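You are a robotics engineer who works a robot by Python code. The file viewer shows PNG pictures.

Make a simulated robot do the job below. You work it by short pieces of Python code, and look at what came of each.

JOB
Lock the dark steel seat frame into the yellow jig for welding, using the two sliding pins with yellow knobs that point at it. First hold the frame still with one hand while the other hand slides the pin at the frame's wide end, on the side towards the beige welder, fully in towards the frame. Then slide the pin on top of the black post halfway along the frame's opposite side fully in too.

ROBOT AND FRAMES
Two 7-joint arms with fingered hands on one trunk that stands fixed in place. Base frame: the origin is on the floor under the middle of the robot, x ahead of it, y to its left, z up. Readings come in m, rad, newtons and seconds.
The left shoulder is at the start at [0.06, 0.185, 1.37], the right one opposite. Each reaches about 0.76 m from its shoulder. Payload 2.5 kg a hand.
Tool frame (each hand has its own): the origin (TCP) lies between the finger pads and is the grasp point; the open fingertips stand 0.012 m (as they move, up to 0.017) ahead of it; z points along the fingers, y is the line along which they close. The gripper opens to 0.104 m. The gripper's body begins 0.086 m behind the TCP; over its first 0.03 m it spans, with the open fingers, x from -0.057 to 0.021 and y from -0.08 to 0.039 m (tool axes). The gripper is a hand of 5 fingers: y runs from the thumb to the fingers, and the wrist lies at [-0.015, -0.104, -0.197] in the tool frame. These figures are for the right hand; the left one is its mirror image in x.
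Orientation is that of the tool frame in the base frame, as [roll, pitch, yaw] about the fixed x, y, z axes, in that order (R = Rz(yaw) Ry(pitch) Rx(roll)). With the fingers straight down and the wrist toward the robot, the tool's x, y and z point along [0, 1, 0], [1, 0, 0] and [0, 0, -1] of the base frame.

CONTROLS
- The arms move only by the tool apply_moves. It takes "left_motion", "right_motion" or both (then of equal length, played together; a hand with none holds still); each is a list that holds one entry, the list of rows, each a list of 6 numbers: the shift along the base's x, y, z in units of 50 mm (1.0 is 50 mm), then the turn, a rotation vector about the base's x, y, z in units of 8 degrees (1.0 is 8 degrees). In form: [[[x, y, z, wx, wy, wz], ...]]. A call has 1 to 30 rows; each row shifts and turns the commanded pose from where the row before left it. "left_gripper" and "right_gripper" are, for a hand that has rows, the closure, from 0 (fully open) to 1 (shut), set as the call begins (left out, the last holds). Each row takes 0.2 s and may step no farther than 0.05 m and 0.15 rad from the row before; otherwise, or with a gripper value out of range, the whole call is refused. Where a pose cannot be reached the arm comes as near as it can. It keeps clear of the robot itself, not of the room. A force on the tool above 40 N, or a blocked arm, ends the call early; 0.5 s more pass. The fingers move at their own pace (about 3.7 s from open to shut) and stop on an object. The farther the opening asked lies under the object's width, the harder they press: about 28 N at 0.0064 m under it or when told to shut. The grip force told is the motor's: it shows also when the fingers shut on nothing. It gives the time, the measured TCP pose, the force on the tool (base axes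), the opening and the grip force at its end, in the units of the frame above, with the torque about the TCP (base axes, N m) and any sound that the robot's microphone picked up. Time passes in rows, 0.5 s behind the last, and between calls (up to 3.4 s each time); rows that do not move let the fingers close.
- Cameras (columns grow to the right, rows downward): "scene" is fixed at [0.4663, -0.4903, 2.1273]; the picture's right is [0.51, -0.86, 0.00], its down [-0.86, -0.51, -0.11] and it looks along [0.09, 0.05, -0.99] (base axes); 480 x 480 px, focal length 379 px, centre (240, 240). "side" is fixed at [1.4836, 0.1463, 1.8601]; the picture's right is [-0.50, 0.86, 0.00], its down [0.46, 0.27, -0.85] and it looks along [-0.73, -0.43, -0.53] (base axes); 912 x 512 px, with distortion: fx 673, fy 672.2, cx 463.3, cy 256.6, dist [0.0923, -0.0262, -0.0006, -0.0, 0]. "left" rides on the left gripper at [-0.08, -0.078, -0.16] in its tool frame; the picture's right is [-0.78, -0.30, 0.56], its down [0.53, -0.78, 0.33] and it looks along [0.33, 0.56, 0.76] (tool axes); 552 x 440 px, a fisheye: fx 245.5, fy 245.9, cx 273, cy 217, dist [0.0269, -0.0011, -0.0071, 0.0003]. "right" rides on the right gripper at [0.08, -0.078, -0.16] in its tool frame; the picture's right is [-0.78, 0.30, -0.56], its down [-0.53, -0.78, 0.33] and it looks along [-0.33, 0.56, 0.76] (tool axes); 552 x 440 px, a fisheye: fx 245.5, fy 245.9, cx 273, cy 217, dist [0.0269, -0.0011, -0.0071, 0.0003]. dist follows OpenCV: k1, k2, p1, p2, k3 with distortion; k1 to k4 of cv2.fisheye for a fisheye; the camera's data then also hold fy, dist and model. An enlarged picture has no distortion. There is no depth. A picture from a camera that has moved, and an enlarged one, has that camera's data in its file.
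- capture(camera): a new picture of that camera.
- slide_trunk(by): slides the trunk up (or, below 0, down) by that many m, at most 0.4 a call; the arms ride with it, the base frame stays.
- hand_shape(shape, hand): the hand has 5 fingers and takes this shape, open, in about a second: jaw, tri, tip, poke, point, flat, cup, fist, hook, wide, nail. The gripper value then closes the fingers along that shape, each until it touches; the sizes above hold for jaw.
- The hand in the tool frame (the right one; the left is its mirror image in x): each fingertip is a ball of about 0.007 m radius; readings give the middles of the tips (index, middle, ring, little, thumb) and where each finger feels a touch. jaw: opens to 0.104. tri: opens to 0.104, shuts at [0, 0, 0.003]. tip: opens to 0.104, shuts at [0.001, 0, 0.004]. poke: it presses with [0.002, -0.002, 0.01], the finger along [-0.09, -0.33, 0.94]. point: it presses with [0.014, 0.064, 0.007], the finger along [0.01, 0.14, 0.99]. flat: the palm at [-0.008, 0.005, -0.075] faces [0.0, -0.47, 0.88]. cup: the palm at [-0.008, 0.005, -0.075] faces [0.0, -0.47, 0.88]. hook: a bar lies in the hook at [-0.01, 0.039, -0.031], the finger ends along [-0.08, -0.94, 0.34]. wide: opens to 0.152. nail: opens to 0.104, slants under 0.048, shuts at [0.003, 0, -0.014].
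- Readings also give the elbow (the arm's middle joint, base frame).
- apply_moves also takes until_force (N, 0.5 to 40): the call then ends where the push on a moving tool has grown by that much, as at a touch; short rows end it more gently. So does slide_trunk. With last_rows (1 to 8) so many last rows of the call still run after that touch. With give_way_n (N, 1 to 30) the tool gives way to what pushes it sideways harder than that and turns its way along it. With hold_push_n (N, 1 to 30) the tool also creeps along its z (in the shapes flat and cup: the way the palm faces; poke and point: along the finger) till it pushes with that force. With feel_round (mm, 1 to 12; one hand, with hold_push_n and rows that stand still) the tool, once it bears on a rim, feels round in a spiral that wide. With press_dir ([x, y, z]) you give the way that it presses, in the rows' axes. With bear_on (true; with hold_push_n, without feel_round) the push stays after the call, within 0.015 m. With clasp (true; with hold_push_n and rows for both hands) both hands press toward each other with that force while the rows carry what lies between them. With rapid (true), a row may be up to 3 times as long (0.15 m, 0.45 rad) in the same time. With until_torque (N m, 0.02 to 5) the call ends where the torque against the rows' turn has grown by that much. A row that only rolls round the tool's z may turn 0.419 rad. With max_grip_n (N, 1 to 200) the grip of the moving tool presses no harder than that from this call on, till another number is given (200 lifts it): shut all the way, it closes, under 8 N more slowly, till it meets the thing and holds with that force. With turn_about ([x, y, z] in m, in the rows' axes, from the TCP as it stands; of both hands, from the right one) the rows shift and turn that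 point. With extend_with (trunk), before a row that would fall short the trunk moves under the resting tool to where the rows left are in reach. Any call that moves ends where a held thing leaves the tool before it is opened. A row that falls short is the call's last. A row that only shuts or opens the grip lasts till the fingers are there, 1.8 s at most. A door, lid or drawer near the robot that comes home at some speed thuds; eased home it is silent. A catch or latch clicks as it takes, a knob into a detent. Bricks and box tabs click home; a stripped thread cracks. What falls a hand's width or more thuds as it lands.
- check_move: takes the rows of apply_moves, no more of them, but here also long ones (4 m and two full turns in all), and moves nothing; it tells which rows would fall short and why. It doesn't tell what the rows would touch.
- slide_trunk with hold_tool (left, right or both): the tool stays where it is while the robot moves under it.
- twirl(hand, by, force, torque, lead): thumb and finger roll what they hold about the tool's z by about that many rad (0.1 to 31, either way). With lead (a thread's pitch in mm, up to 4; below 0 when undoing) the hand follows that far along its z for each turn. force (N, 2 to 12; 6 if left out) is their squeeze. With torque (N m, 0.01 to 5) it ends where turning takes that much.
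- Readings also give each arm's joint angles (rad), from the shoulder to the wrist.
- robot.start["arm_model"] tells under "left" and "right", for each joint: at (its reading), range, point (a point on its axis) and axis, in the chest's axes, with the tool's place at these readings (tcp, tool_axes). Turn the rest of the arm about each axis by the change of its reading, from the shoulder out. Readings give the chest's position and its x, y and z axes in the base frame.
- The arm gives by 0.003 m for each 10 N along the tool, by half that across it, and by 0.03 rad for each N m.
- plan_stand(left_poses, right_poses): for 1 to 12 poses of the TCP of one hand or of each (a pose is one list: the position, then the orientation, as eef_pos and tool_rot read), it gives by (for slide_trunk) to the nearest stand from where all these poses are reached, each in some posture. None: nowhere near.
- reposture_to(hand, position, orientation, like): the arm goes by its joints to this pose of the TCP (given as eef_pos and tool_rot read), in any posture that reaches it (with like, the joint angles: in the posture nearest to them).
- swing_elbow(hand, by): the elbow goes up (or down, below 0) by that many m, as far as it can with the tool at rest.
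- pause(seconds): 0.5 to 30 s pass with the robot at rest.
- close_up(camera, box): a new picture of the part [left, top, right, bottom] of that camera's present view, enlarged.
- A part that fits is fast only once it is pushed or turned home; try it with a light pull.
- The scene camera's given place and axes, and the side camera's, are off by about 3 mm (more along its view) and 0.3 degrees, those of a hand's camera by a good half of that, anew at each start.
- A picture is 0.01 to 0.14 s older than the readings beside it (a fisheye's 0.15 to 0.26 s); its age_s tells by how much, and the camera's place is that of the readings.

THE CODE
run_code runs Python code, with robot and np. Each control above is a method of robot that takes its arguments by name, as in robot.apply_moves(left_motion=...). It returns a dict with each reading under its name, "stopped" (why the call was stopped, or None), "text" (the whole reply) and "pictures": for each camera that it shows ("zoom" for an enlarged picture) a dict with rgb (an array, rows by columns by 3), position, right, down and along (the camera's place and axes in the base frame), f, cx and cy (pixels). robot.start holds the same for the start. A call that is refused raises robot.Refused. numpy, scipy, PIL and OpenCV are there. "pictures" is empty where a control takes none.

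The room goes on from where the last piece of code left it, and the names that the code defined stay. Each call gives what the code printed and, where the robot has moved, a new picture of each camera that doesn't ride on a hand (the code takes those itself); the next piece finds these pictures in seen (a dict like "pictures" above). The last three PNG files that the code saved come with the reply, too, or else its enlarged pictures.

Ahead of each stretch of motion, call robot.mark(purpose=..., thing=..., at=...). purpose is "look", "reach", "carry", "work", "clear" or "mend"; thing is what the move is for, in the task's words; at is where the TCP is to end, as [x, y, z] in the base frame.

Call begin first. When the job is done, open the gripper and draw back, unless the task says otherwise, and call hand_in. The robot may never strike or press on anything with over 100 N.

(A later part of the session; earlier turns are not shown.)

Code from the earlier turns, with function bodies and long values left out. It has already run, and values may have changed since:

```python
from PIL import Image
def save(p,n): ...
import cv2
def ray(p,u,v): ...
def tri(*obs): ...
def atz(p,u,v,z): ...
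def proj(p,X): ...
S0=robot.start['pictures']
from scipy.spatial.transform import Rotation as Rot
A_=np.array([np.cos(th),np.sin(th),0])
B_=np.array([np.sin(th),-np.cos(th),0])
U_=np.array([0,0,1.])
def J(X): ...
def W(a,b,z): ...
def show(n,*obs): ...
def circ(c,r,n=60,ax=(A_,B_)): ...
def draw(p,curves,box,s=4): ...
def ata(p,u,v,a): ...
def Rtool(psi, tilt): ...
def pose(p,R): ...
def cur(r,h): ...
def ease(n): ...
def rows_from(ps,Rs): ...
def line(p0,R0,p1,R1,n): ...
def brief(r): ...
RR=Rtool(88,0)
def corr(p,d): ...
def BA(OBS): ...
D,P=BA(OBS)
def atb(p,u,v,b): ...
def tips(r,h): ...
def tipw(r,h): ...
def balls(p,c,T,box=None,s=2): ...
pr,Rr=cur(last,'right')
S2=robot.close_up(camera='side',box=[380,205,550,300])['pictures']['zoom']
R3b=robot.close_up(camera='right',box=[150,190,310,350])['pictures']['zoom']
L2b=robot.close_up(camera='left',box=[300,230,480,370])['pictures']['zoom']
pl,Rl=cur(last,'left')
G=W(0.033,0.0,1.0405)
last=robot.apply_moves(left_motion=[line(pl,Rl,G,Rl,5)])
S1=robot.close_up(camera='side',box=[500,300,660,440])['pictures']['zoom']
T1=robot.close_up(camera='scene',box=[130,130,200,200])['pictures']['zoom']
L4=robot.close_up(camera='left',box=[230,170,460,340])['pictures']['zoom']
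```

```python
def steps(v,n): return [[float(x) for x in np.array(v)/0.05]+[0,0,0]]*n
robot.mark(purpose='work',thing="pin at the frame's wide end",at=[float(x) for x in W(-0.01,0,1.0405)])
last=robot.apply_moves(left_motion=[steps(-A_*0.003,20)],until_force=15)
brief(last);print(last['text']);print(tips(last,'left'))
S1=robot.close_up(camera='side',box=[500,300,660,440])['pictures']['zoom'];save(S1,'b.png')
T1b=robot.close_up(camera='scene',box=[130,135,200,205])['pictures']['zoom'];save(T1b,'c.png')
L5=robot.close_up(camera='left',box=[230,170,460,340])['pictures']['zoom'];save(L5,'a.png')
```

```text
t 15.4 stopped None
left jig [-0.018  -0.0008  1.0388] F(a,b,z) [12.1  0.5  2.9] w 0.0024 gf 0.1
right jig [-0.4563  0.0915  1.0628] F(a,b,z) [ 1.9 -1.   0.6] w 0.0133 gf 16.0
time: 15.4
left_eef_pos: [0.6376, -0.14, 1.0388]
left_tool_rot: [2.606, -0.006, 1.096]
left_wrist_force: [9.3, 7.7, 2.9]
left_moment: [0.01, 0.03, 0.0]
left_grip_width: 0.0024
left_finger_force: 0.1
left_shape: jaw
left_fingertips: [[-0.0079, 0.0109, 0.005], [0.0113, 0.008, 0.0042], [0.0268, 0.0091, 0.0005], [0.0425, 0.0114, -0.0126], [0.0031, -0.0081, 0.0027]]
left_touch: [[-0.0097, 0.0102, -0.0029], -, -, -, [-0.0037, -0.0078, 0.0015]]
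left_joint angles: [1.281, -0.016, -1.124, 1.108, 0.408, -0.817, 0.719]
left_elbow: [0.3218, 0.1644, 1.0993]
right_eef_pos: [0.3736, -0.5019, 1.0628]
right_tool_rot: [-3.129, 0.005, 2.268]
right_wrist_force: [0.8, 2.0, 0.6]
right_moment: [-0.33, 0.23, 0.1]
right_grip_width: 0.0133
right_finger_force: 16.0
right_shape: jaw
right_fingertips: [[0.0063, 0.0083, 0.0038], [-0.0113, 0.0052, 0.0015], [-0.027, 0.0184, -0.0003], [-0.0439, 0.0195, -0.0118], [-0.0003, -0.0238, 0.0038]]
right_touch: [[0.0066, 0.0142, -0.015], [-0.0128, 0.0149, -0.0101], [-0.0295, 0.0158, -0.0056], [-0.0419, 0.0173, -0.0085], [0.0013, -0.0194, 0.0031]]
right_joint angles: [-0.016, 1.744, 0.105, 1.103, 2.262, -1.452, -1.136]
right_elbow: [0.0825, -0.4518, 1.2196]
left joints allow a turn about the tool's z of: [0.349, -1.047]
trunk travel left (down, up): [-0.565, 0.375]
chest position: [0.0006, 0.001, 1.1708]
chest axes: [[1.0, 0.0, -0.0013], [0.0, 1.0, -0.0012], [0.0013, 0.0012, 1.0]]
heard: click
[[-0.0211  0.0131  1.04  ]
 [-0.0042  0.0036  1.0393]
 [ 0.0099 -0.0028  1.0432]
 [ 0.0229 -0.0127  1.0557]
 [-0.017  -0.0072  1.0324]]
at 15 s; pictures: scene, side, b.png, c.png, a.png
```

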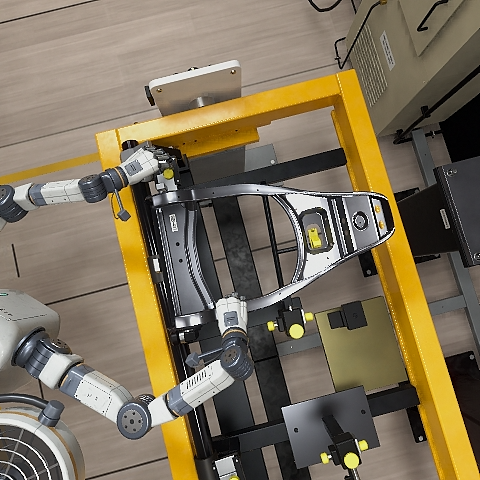

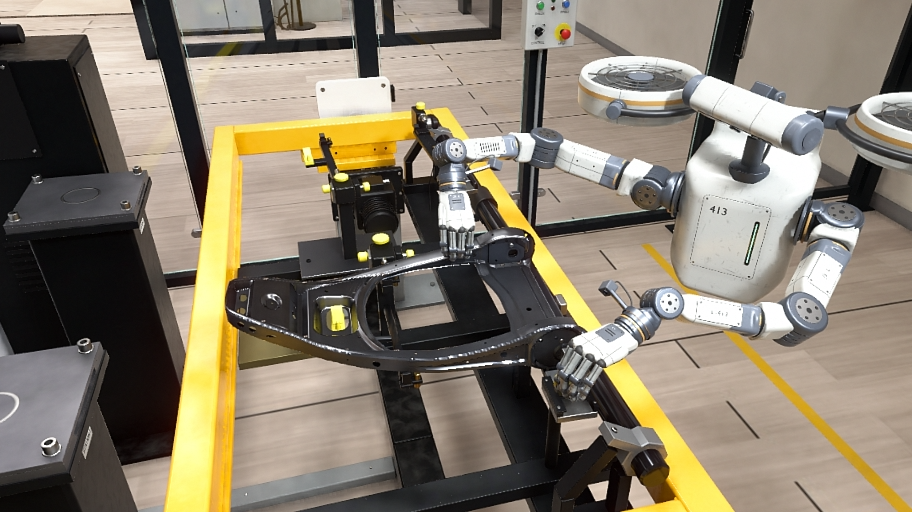

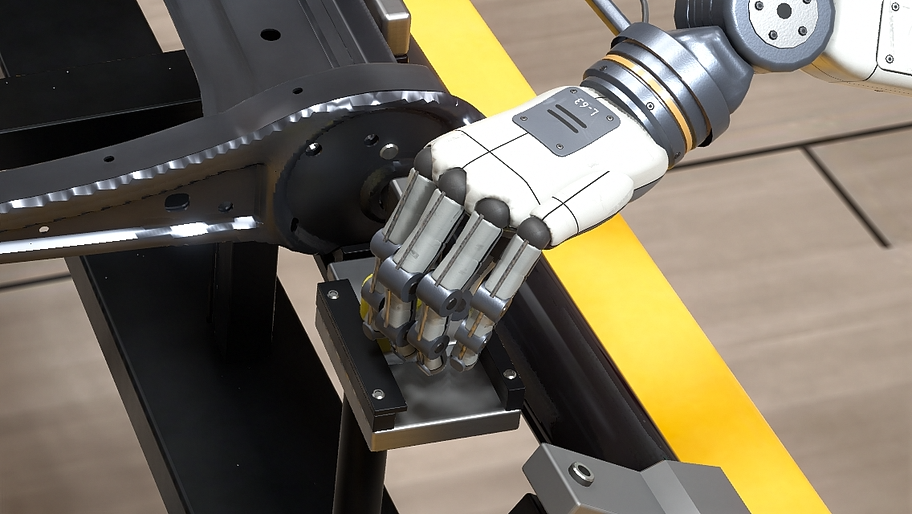

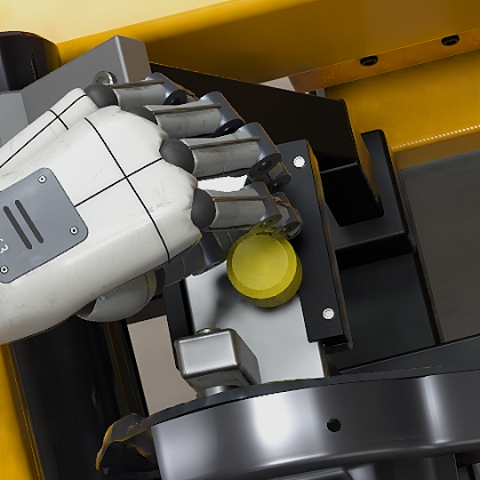

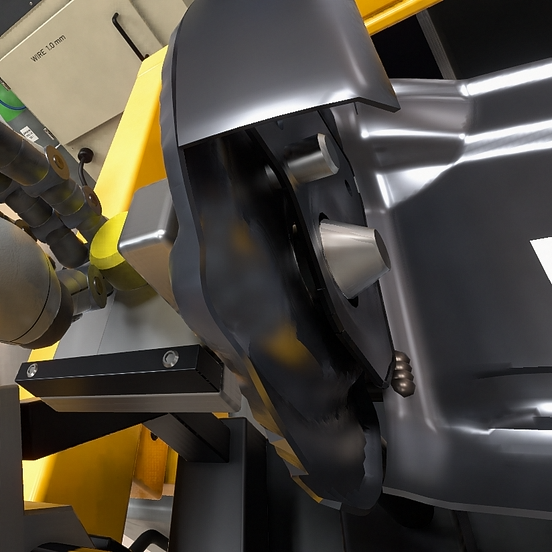

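```python
print('before',J(atz(corr(T1,D['sc']),246,220,1.044)),'now',J(atz(corr(T1b,D['sc']),261,264,1.044)))
last=robot.apply_moves(left_motion=[steps(-A_*0.002,2)],until_force=10)
brief(last);print(last['text'].split('\n')[-1]);print(tips(last,'left'),last.get('left_touch'),last.get('right_touch'))
T1c=robot.close_up(camera='scene',box=[130,135,200,205])['pictures']['zoom']
Image.fromarray(np.hstack([T1b['rgb'],T1c['rgb'],np.clip(3*cv2.absdiff(T1b['rgb'],T1c['rgb']).astype(int),0,255).astype(np.uint8)])).save('c.png')
L6=robot.close_up(camera='left',box=[230,170,460,340])['pictures']['zoom'];save(L6,'a.png')
```

```text
before [-0.0005 -0.0004  1.044 ] now [-0.0356 -0.0002  1.044 ]
t 16.3 stopped None
left jig [-0.0181 -0.001   1.0387] F(a,b,z) [16.3  1.9  1.7] w 0.0036 gf 0.0
right jig [-0.4562  0.0916  1.0629] F(a,b,z) [ 0.6 -1.5 -0.4] w 0.0125 gf 15.7
chest axes: [[1.0, 0.0, -0.0017], [0.0, 1.0, -0.0013], [0.0017, 0.0013, 1.0]]
[[-0.0203  0.0107  1.0397]
 [-0.0043  0.0034  1.0393]
 [ 0.0098 -0.0031  1.0432]
 [ 0.0226 -0.0131  1.0557]
 [-0.0172 -0.0073  1.0323]] [[-0.0095, 0.0091, -0.0016], None, None, None, [-0.0027, -0.0082, 0.0021]] [[0.0066, 0.0122, -0.0151], [-0.012, 0.0156, -0.0105], [-0.0294, 0.0166, -0.0063], [-0.0414, 0.0176, -0.01], [0.0009, -0.0175, 0.0026]]
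at 16 s; pictures: scene, side, c.png, a.png
```

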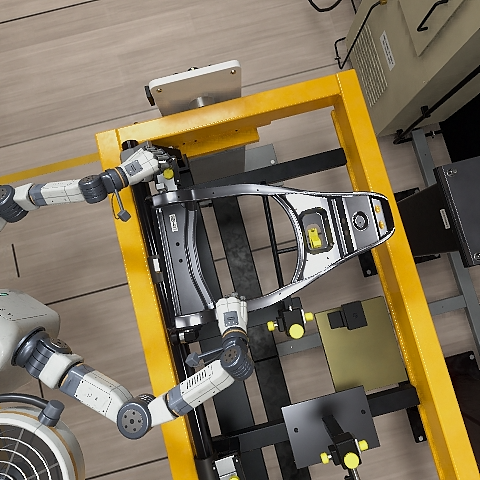

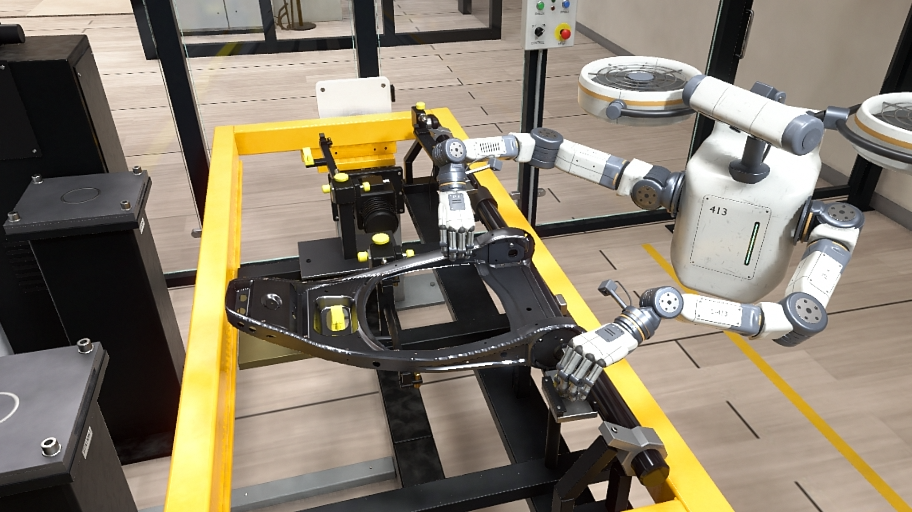

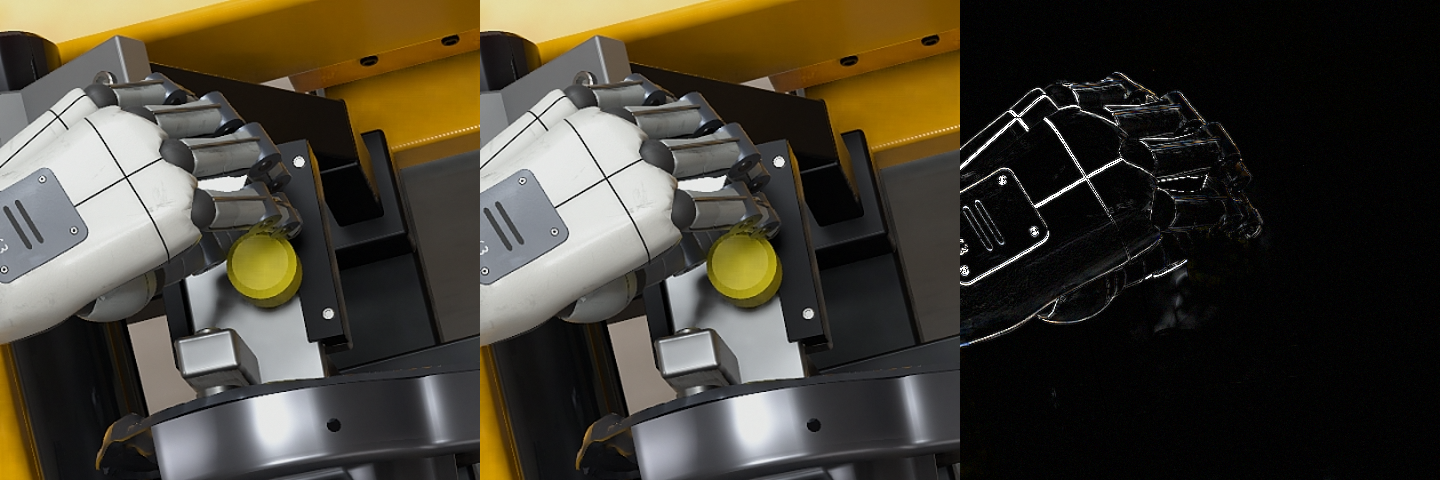

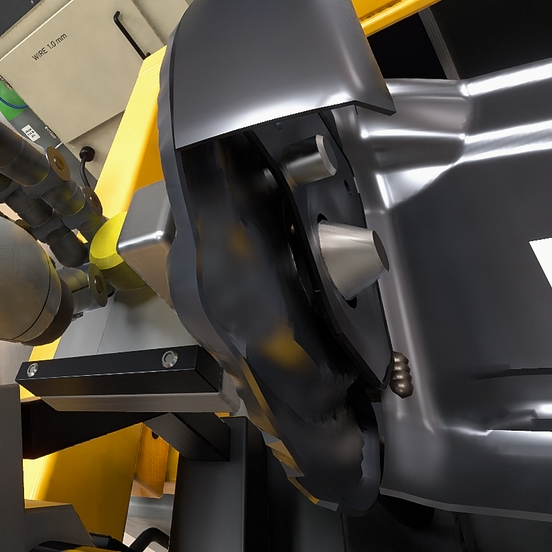

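```python
from math import comb
def bez(Ps,s):
    n=len(Ps)-1;return [sum(comb(n,i)*(1-t)**(n-i)*t**i*np.array(Ps[i]) for i in range(n+1)) for t in s]
pl,Rl=cur(last,'left')
ps=bez([W(-0.031,0,1.0405),W(0.02,0,1.0405),W(0.02,0,1.13),W(0.02,-0.10,1.19)],ease(10))
Lr=rows_from(ps,[Rl]*len(ps))
c=robot.check_move(left_motion=[Lr]);print(c['text'])
if c['text'].startswith('every row'):
    robot.mark(purpose='clear',thing="pin at the frame's wide end",at=[float(x) for x in ps[-1]])
    last=robot.apply_moves(left_motion=[Lr]);brief(last)
T1d=robot.close_up(camera='scene',box=[130,135,200,205])['pictures']['zoom']
Image.fromarray(np.hstack([T1c['rgb'],T1d['rgb']])).save('c.png')
S1=robot.close_up(camera='side',box=[500,300,640,440])['pictures']['zoom'];save(S1,'b.png')
R2t=Rtool(-12,16)
lift=line(W(-0.458,0.092,1.064),RR,W(-0.458,0.092,1.104),RR,3)
s=ease(18);rv=(R2t*RR.inv()).as_rotvec()
ps=bez([W(-0.458,0.092,1.104),W(-0.49,0.12,1.15),W(-0.587,0.269,1.16),W(-0.587,0.269,1.07)],s)
Rr_=rows_from(ps,[Rot.from_rotvec(rv*k)*RR for k in np.clip(np.r_[0,np.cumsum([.3,.7]+[1]*12+[.7,.3,0,0])]/14,0,1)])
print(robot.check_move(right_motion=[lift+Rr_+steps(A_*0.01,5)])['text'])
```

```text
every row is in reach
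left fingertips at the last pose, as now bent (base frame): [[0.607, -0.051, 1.192], [0.615, -0.036, 1.191], [0.62, -0.021, 1.195], [0.624, -0.004, 1.206], [0.598, -0.036, 1.183]]
t 18.7 stopped None
left jig [ 0.0195 -0.0985  1.1896] F(a,b,z) [-0.3  0.2  0. ] w 0.0044 gf 0.1
right jig [-0.4564  0.0915  1.0629] F(a,b,z) [ 4.4 -0.6 -0.1] w 0.0124 gf 16.3
every row is in reach
right fingertips at the last pose, as now bent (base frame): [[0.442, -0.692, 1.068], [0.426, -0.697, 1.069], [0.417, -0.716, 1.075], [0.402, -0.722, 1.087], [0.421, -0.668, 1.061]]
at 19 s; pictures: scene, side, c.png, b.png
```

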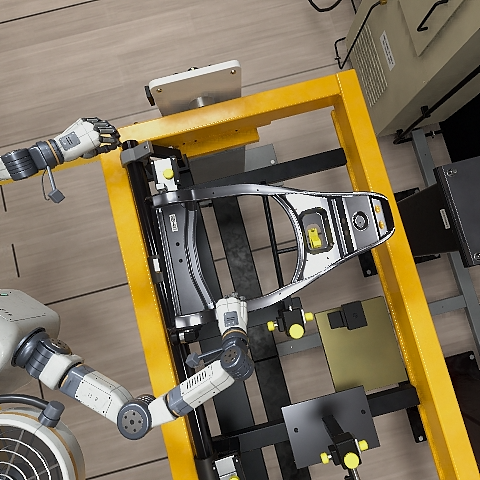

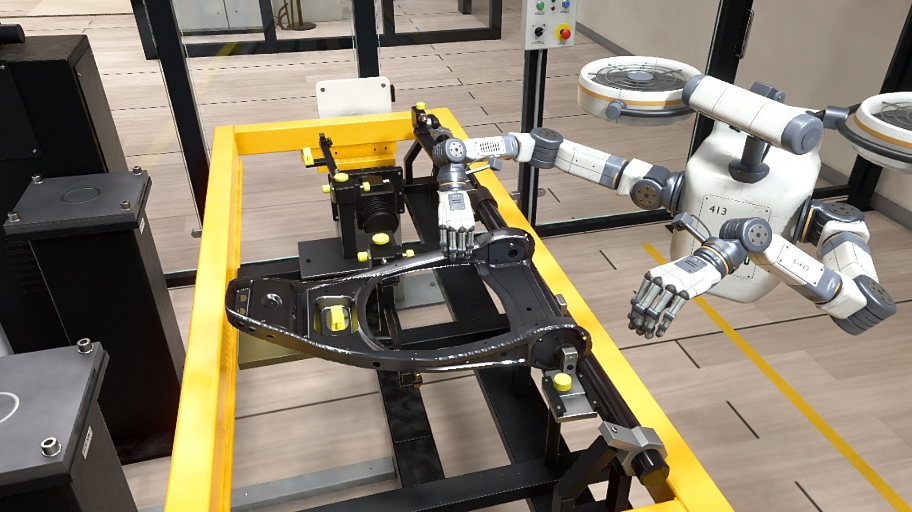

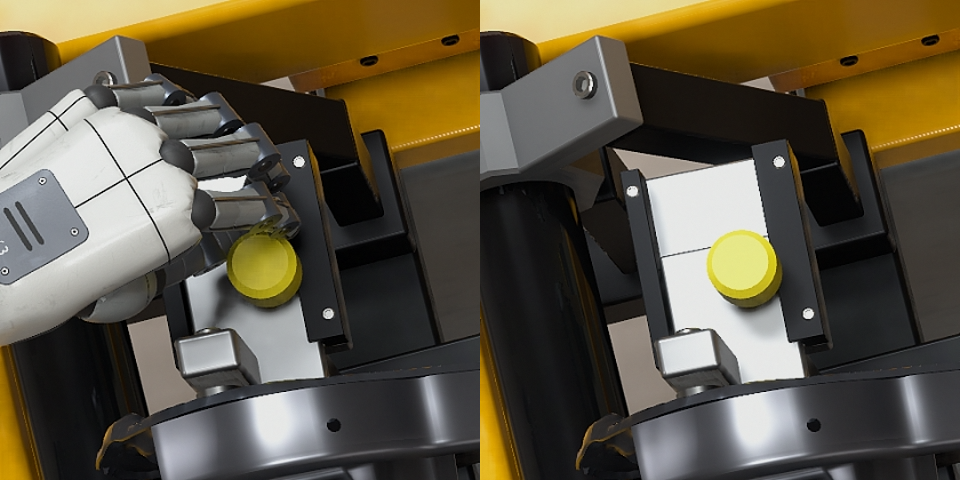

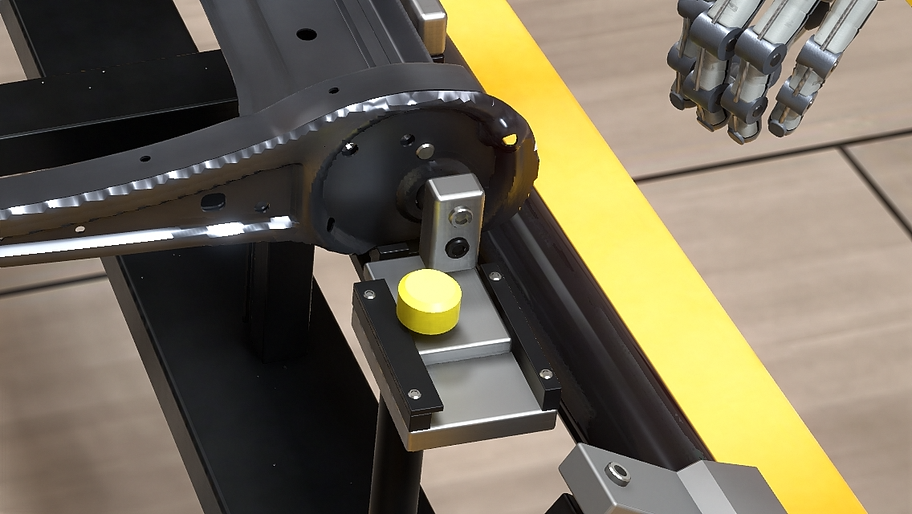

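```python
robot.mark(purpose='clear',thing='seat frame',at=[float(x) for x in W(-0.458,0.092,1.064)])
last=robot.apply_moves(right_motion=[[[0]*6]],right_gripper=0.36,max_grip_n=200)
brief(last);T=tips(last,'right');print(T,last.get('right_touch'))
if last['right_grip_width']>0.058 and T[:4,0].min()>-0.425 and T[4,0]<-0.492:
    pr,Rr=cur(last,'right')
    G=W(-0.589,0.269,1.070)
    dense=np.array(bez([pr+0.028*U_,pr+0.11*U_,G+0.11*U_,G],np.linspace(0,1,300)))
    Ls=np.r_[0,np.cumsum(np.linalg.norm(np.diff(dense,axis=0),axis=1))]
    w=np.r_[0,np.cumsum([1]*13+[.9,.75,.55,.35,.15])];w=w/w[-1]*Ls[-1]
    ps=[pr,pr+0.011*U_]+[np.array([np.interp(x,Ls,dense[:,i]) for i in range(3)]) for x in w]
    k=np.r_[0,np.cumsum([0,0,.3,.7]+[1]*12+[.7,.3,0,0])];k/=k[-1]
    rv=(R2t*Rr.inv()).as_rotvec()
    rows=rows_from(ps,[Rot.from_rotvec(rv*x)*Rr for x in k])
    c=robot.check_move(right_motion=[rows]);print(c['text'])
    if c['text'].startswith('every row'):
        robot.mark(purpose='reach',thing='yellow knob of the pin on top of the black post',at=[float(x) for x in G])
        last=robot.apply_moves(right_motion=[rows],right_gripper=0.97)
        brief(last);print(tips(last,'right'),last.get('right_touch'),last['right_joint angles'])
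S3=robot.close_up(camera='side',box=[330,205,440,280])['pictures']['zoom'];save(S3,'b.png')
T3=robot.close_up(camera='scene',box=[255,285,335,365])['pictures']['zoom'];save(T3,'c.png')
R5=robot.close_up(camera='right',box=[150,190,330,340])['pictures']['zoom'];save(R5,'a.png')
```

```text
t 20.6 stopped None
left jig [ 0.0194 -0.098   1.1897] F(a,b,z) [ 0.3 -0.8  0. ] w 0.0044 gf 0.1
right jig [-0.4567  0.0913  1.063 ] F(a,b,z) [-0.3  0.2 -0.3] w 0.0667 gf 0.1
[[-0.4153  0.087   1.0588]
 [-0.4169  0.103   1.0593]
 [-0.4172  0.1204  1.0625]
 [-0.4149  0.1356  1.075 ]
 [-0.4982  0.0905  1.061 ]] None
every row is in reach
right fingertips at the last pose, as now bent (base frame): [[0.419, -0.756, 1.079], [0.403, -0.764, 1.078], [0.389, -0.772, 1.082], [0.375, -0.778, 1.094], [0.374, -0.691, 1.056]]
t 25.0 stopped None
left jig [ 0.0194 -0.0981  1.1896] F(a,b,z) [-0.1 -0.3 -0.4] w 0.0044 gf 0.0
right jig [-0.59    0.2693  1.0718] F(a,b,z) [-0.3 -1.   0. ] w 0.0037 gf 0.1
[[-0.586   0.2793  1.0704]
 [-0.6033  0.2762  1.0716]
 [-0.6184  0.2722  1.0745]
 [-0.6336  0.2674  1.0867]
 [-0.5883  0.2619  1.0662]] None [-0.26, 2.037, -0.34, 1.021, 1.663, -0.538, 0.805]
at 25 s; pictures: scene, side, b.png, c.png, a.png
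```

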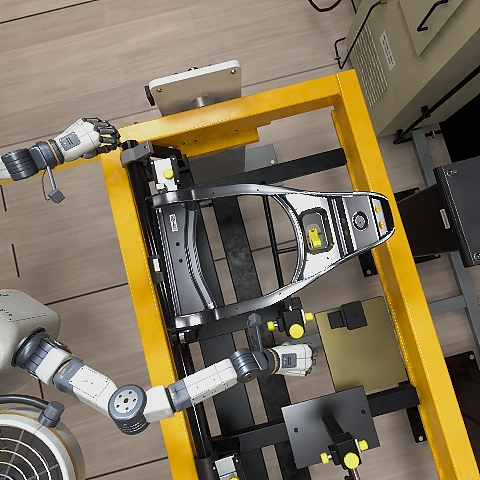

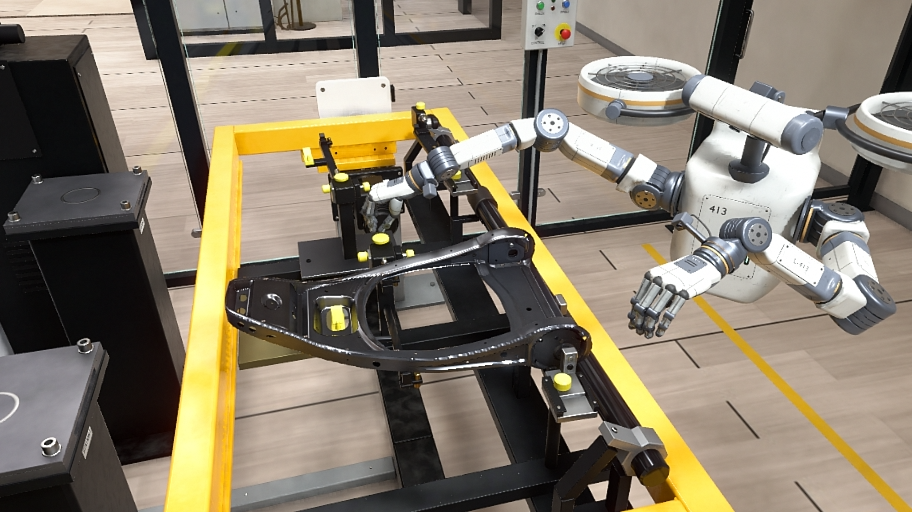

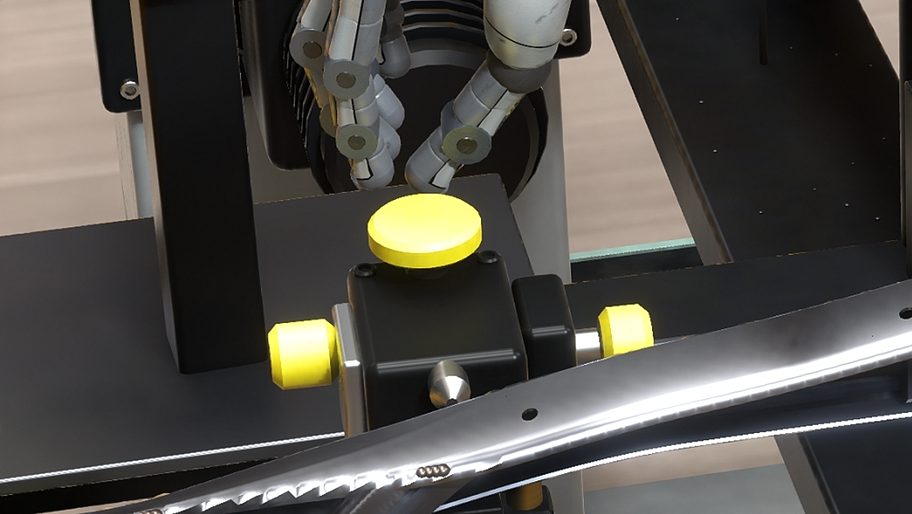

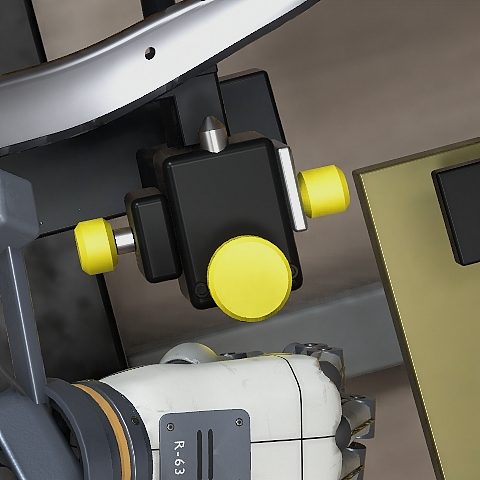

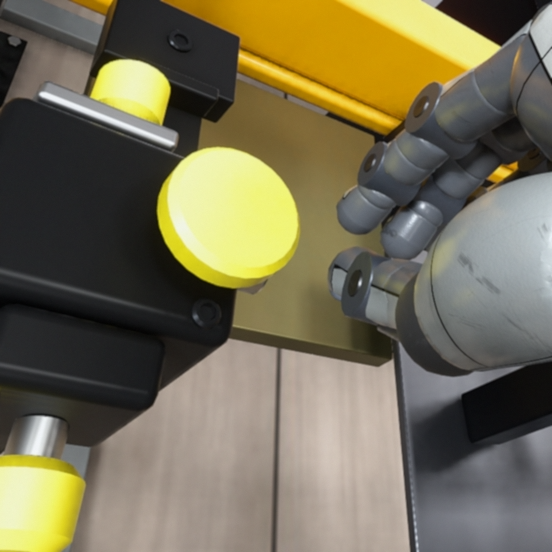

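```python
qs,qr=corr(S3,D['si']),corr(R5,D['r'])
show('knob top',(qs,424,221),(qr,233,212))
show('index',(qs,372,168),(qr,360,210))
show('thumb',(qs,429,170),(qr,355,276))
show('screw',(qs,488,256),(qr,206,313))
print(proj(qs,tipw(last,'right'))[[0,4]],proj(qr,tipw(last,'right'))[[0,4]])
```

```text
knob top [ 0.423  -0.6946  1.0687] jig [-0.5486  0.2677  1.0687] [0.0021 0.0021]
index [ 0.403  -0.7325  1.0691] jig [-0.5888  0.2825  1.0691] [0.0011 0.0011]
thumb [ 0.3888 -0.7185  1.0651] jig [-0.59    0.2626  1.0651] [0.0015 0.0015]
screw [ 0.4065 -0.6817  1.0511] jig [-0.5521  0.2471  1.0511] [0.0014 0.0014]
[[383.7063 170.3604]
 [434.0656 172.5479]] [[358.0149 211.7935]
 [356.3645 271.5241]]
at 25 s; pictures: none, as the robot has not moved
```

```python
robot.mark(purpose='work',thing='pin on top of the black post',at=[float(x) for x in W(-0.545,0.267,1.069)])
last=robot.apply_moves(right_motion=[steps(A_*0.003-B_*0.0006-U_*0.0006,4)+steps(A_*0.003,16)],until_force=14)
brief(last);print(last['text']);print(tips(last,'right'))
S3b=robot.close_up(camera='side',box=[330,205,440,280])['pictures']['zoom'];save(S3b,'b.png')
T3b=robot.close_up(camera='scene',box=[255,285,335,365])['pictures']['zoom'];Image.fromarray(np.hstack([T3['rgb'],T3b['rgb']])).save('c.png')
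R5b=robot.close_up(camera='right',box=[100,170,330,360])['pictures']['zoom'];save(R5b,'a.png')
```

```text
t 29.5 stopped None
left jig [ 0.0175 -0.0985  1.1896] F(a,b,z) [ 0.9  0.2 -0.5] w 0.0044 gf 0.0
right jig [-0.5377  0.2663  1.0679] F(a,b,z) [-9.8  0.9  0.3] w 0.004 gf 0.0
time: 29.5
left_eef_pos: [0.5986, -0.0437, 1.1896]
left_tool_rot: [2.602, -0.001, 1.085]
left_wrist_force: [0.8, 0.4, -0.5]
left_moment: [0.01, -0.01, 0.01]
left_grip_width: 0.0044
left_finger_force: 0.0
left_shape: jaw
left_fingertips: [[-0.0065, 0.0077, 0.004], [0.0113, 0.008, 0.0042], [0.0268, 0.0091, 0.0005], [0.0425, 0.0114, -0.0126], [0.0008, -0.0096, 0.0038]]
left_joint angles: [1.511, 0.291, -0.96, 1.463, 0.789, -1.136, 0.571]
left_elbow: [0.3218, 0.2468, 1.1622]
right_eef_pos: [0.4301, -0.6863, 1.0679]
right_tool_rot: [2.855, 0.006, 0.517]
right_wrist_force: [-6.7, -7.2, 0.3]
right_moment: [0.01, -0.01, -0.08]
right_grip_width: 0.004
right_finger_force: 0.0
right_shape: jaw
right_fingertips: [[0.0055, 0.0125, 0.0049], [-0.0116, 0.0091, 0.0029], [-0.0272, 0.0092, -0.0002], [-0.043, 0.0111, -0.0123], [-0.0018, -0.011, 0.0027]]
right_touch: [[0.0106, 0.0083, 0.004], -, -, -, [0.0048, -0.0078, 0.0028]]
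right_joint angles: [-0.403, 2.152, -0.278, 1.122, 1.573, -0.548, 1.075]
right_elbow: [0.1342, -0.4106, 1.2923]
right joints allow a turn about the tool's z of: [1.047, -0.349]
trunk travel left (down, up): [-0.564, 0.376]
chest position: [-0.0005, -0.0005, 1.1682]
chest axes: [[1.0, 0.0, 0.0009], [0.0, 1.0, 0.0008], [-0.0009, -0.0008, 1.0]]
heard: click
[[-0.5352  0.2805  1.0667]
 [-0.5511  0.2731  1.0678]
 [-0.5661  0.269   1.0709]
 [-0.5812  0.2641  1.0831]
 [-0.5374  0.2564  1.0622]]
at 29 s; pictures: scene, side, b.png, c.png, a.png
```

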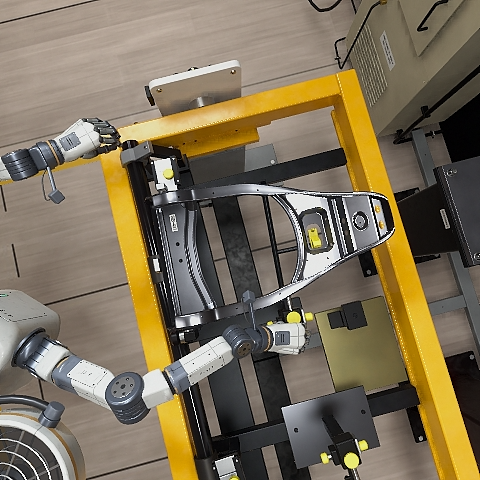

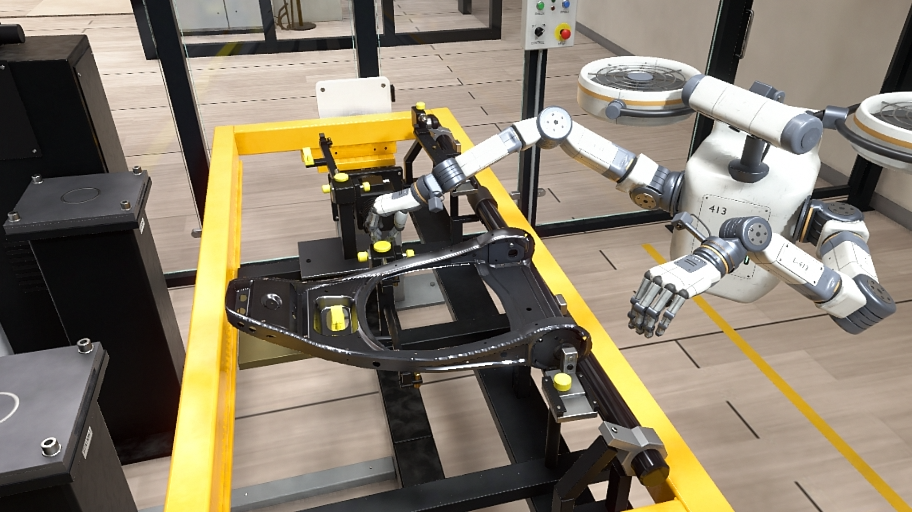

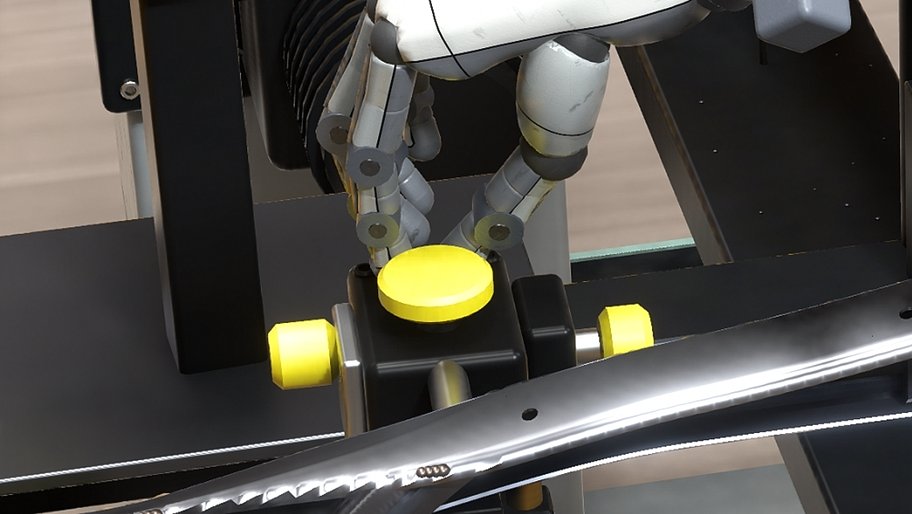

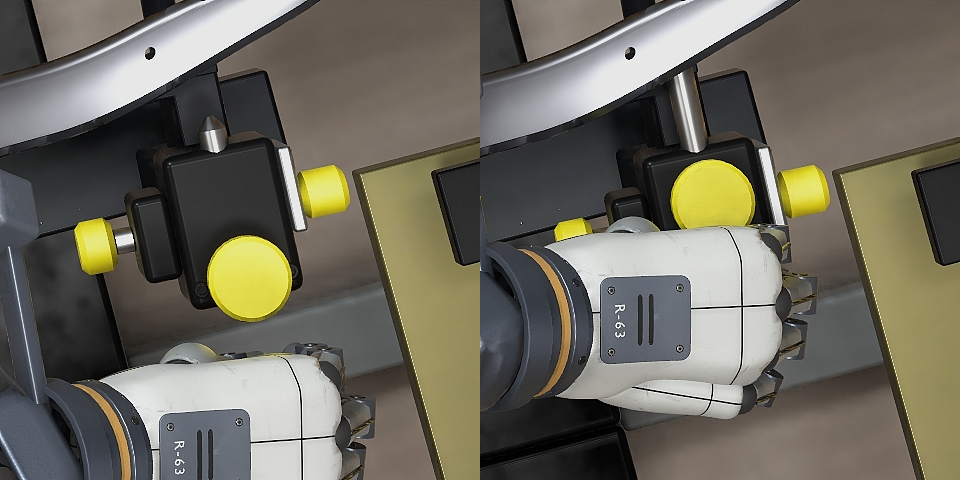

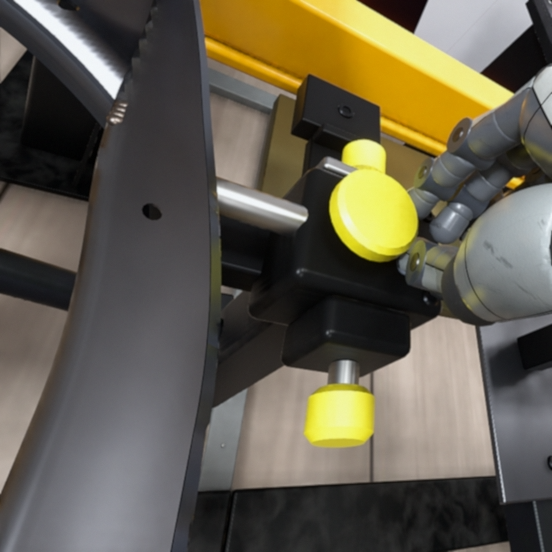

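```python
print('before',J(atz(corr(T3,D['sc']),249,279,1.069)),'now',J(atz(corr(T3b,D['sc']),233,202,1.069)))
last=robot.apply_moves(right_motion=[steps(A_*0.002,2)],until_force=10)
brief(last);print(last['text'].split('\n')[-1]);print(tips(last,'right'),last.get('right_touch'))
T3c=robot.close_up(camera='scene',box=[255,285,335,365])['pictures']['zoom']
Image.fromarray(np.hstack([T3b['rgb'],T3c['rgb'],np.clip(3*cv2.absdiff(T3b['rgb'],T3c['rgb']).astype(int),0,255).astype(np.uint8)])).save('c.png')
```

```text
before [-0.5493  0.2685  1.069 ] now [-0.5141  0.2687  1.069 ]
t 30.4 stopped None
left jig [ 0.0167 -0.0985  1.1916] F(a,b,z) [-0.5  0.5  0.4] w 0.0044 gf 0.0
right jig [-0.5363  0.2676  1.0671] F(a,b,z) [-15.9   2.    1.8] w 0.0042 gf 0.0
chest axes: [[1.0, 0.0, 0.0015], [0.0, 1.0, 0.0013], [-0.0015, -0.0013, 1.0]]
[[-0.5328  0.2804  1.0652]
 [-0.5497  0.2744  1.067 ]
 [-0.5647  0.2702  1.0702]
 [-0.5796  0.2652  1.0826]
 [-0.536   0.2576  1.0614]] [[0.0086, 0.0077, 0.0051], None, None, None, [0.0044, -0.0094, 0.0027]]
at 30 s; pictures: scene, side, c.png
```

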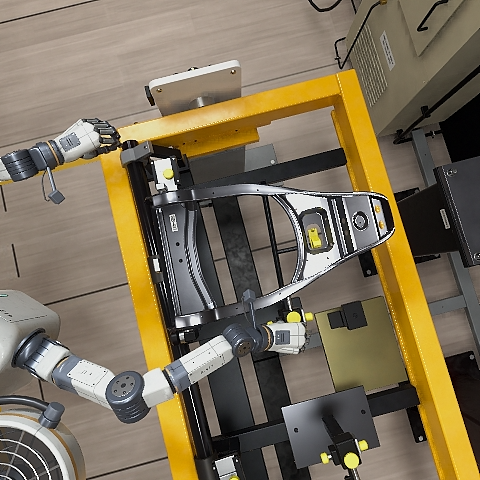

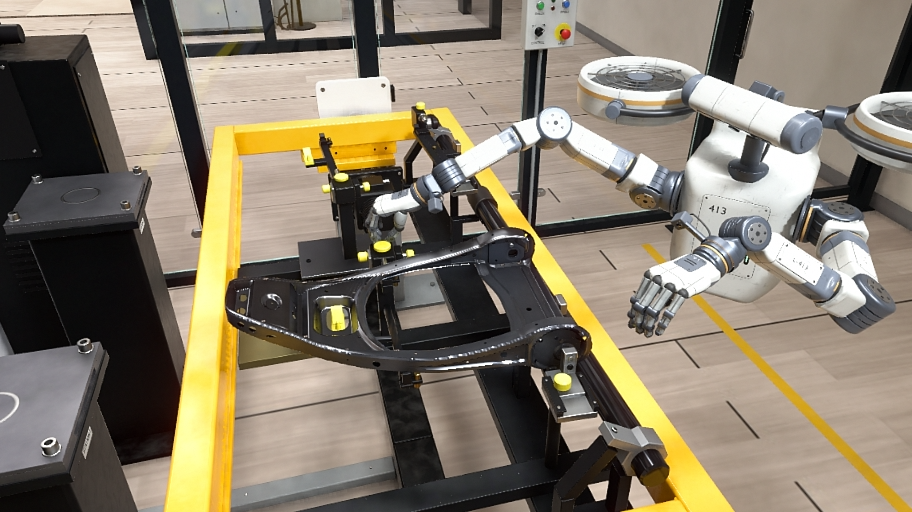

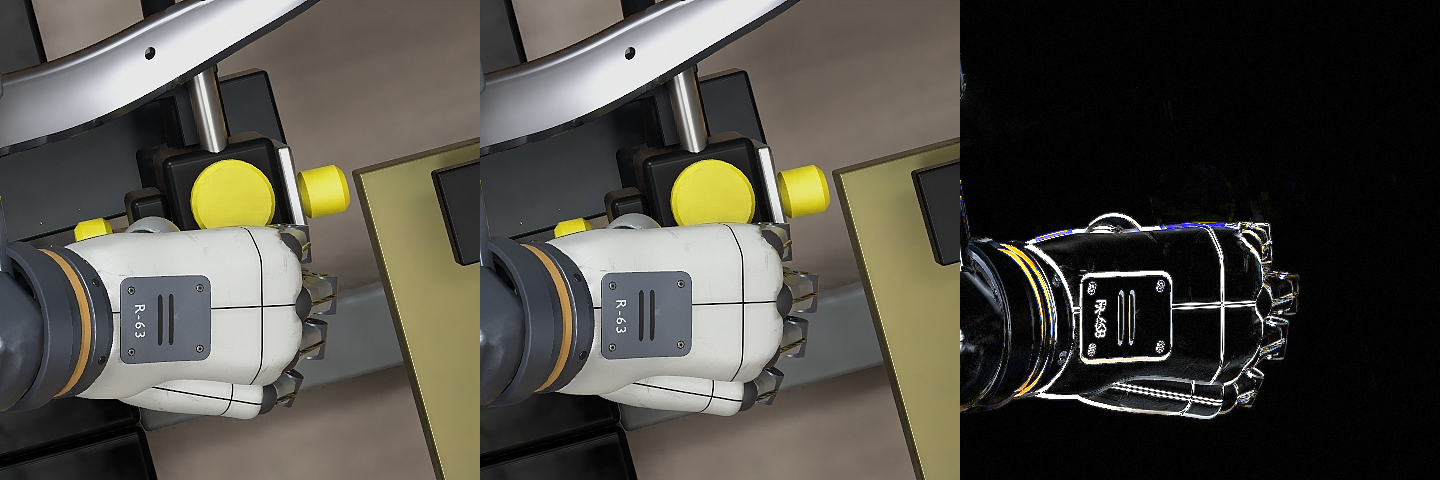

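```python
pr,Rr=cur(last,'right')
ps=bez([W(-0.525,0.267,1.068),W(-0.575,0.267,1.078),W(-0.575,0.25,1.16),W(-0.56,0.16,1.22)],ease(11))
rows=rows_from(ps,[Rr]*len(ps))
c=robot.check_move(right_motion=[rows]);print(c['text'])
if c['text'].startswith('every row'):
    robot.mark(purpose='clear',thing='pin on top of the black post',at=[float(x) for x in ps[-1]])
    last=robot.apply_moves(right_motion=[rows],left_motion=[[[0]*6]*len(rows)],right_gripper=0.0,left_gripper=0.0);brief(last);print(last['text'].split('\n')[-1])
T3d=robot.close_up(camera='scene',box=[255,285,335,365])['pictures']['zoom']
T1e=robot.close_up(camera='scene',box=[130,135,200,205])['pictures']['zoom']
df=lambda a,b:np.clip(3*cv2.absdiff(a['rgb'],b['rgb']).astype(int),0,255).astype(np.uint8)
Image.fromarray(np.vstack([np.hstack([T3d['rgb'],df(T3c,T3d)]),np.hstack([T1e['rgb'],df(T1d,T1e)])])).save('c.png')
S3c=robot.close_up(camera='side',box=[330,205,440,280])['pictures']['zoom'];save(S3c,'b.png')
sd=robot.capture(camera='side');Image.fromarray(df(sd['pictures']['side'],S0['side'])).save('a.png')
```

```text
every row is in reach
right fingertips at the last pose, as now bent (base frame): [[0.352, -0.631, 1.219], [0.336, -0.637, 1.22], [0.322, -0.644, 1.223], [0.307, -0.651, 1.235], [0.335, -0.617, 1.215]]
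t 33.7 stopped None
left jig [ 0.0192 -0.098   1.1905] F(a,b,z) [-0.  -0.8 -0.5] w 0.1029 gf 0.1
right jig [-0.5624  0.1593  1.22  ] F(a,b,z) [-1.   0.7 -0.5] w 0.0964 gf 0.1
chest axes: [[1.0, 0.0, 0.0001], [0.0, 1.0, -0.0001], [-0.0001, 0.0001, 1.0]]
at 36 s; pictures: scene, side, c.png, b.png, a.png
```

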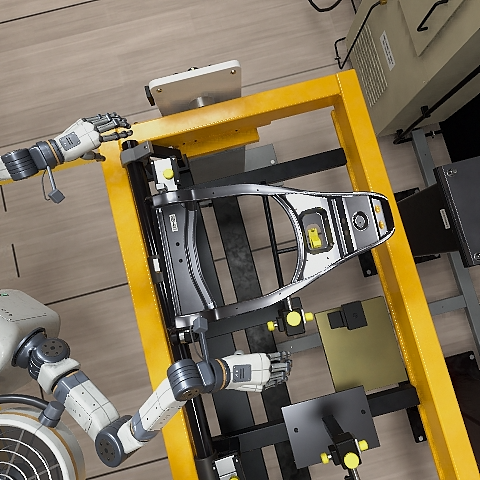

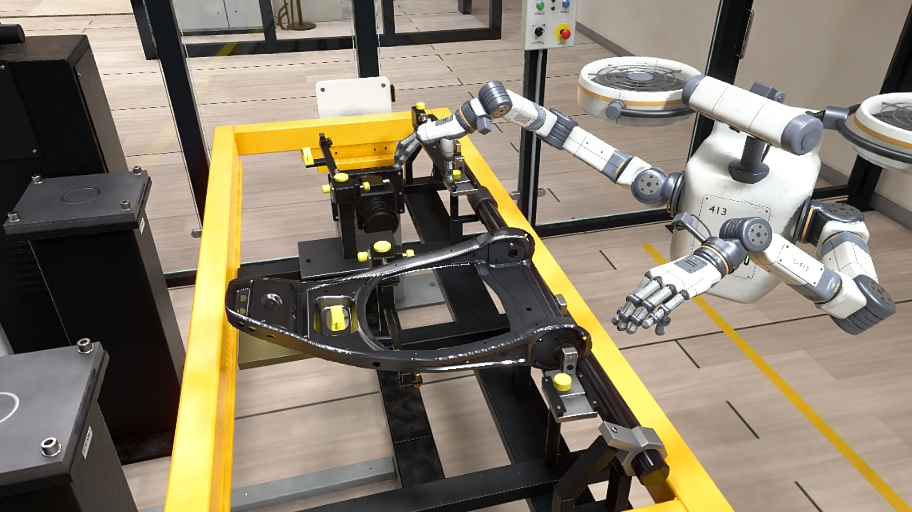

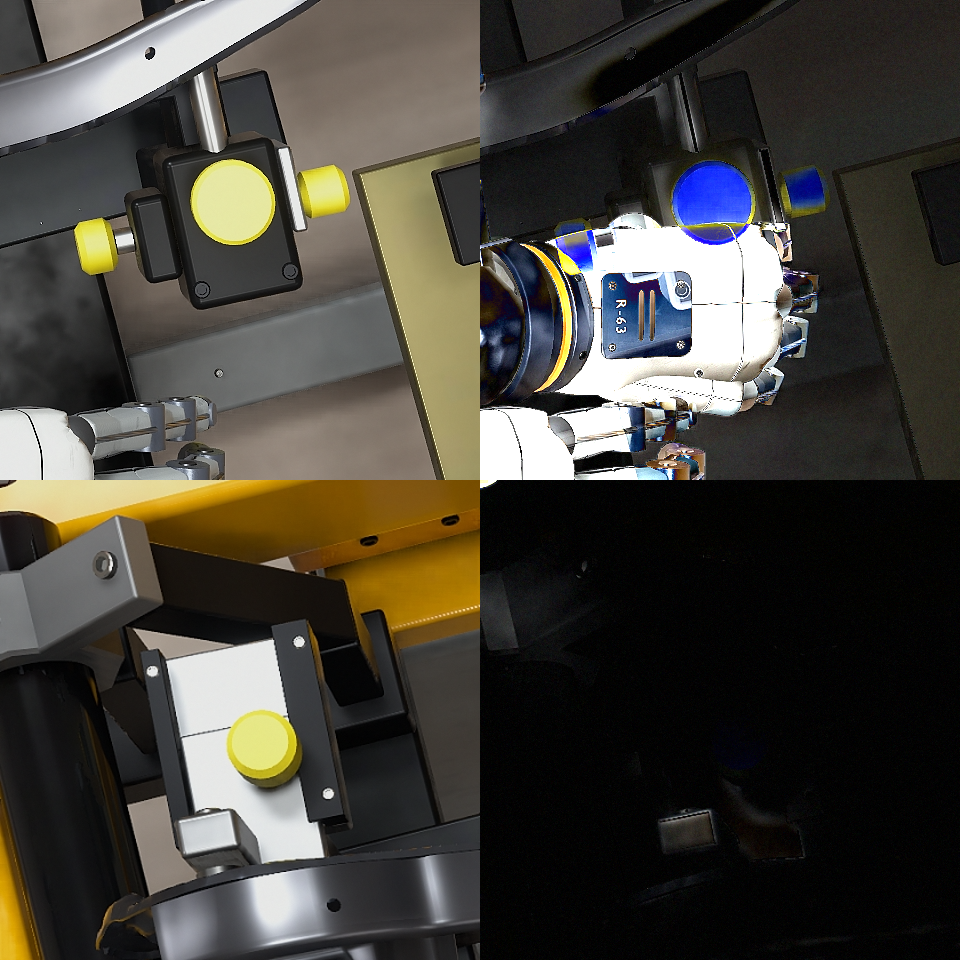

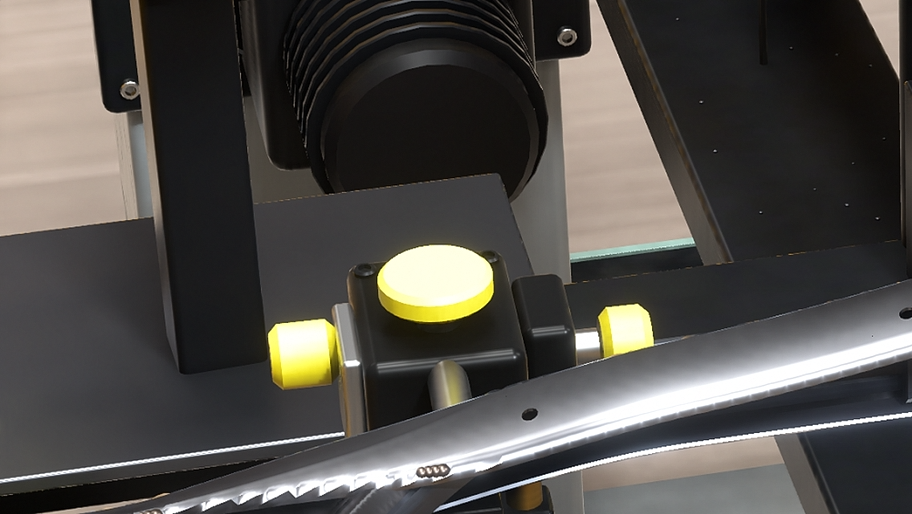

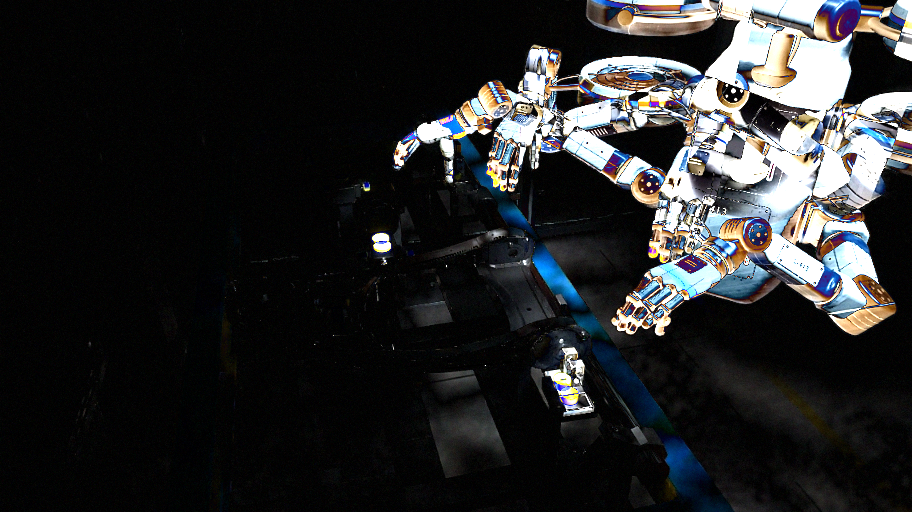

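```python
up=lambda a:cv2.resize(a,None,fx=7,fy=7,interpolation=cv2.INTER_CUBIC)
Image.fromarray(np.vstack([np.hstack([up(S0['side']['rgb'][160:210,310:390]),up(seen['side']['rgb'][160:210,310:390])]),np.hstack([up(S0['scene']['rgb'][425:475,305:385]),up(seen['scene']['rgb'][425:475,305:385])])])).save('d.png')
```

```text
at 36 s; pictures: d.png
```

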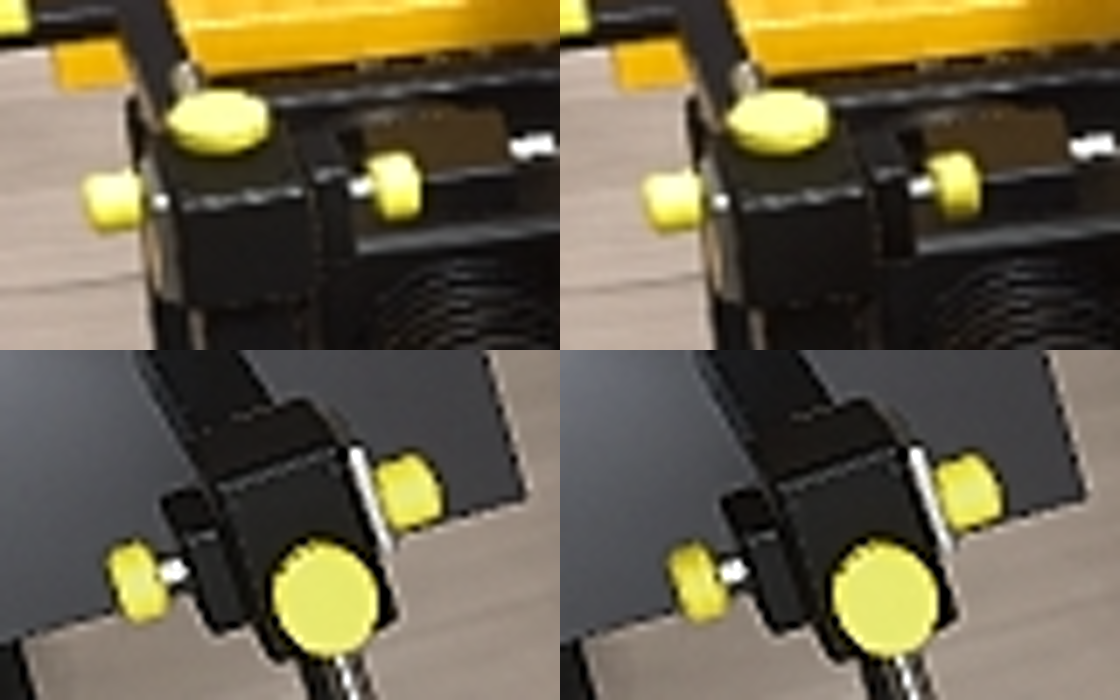

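Request:
hand_in()

```text
Handed in.
```

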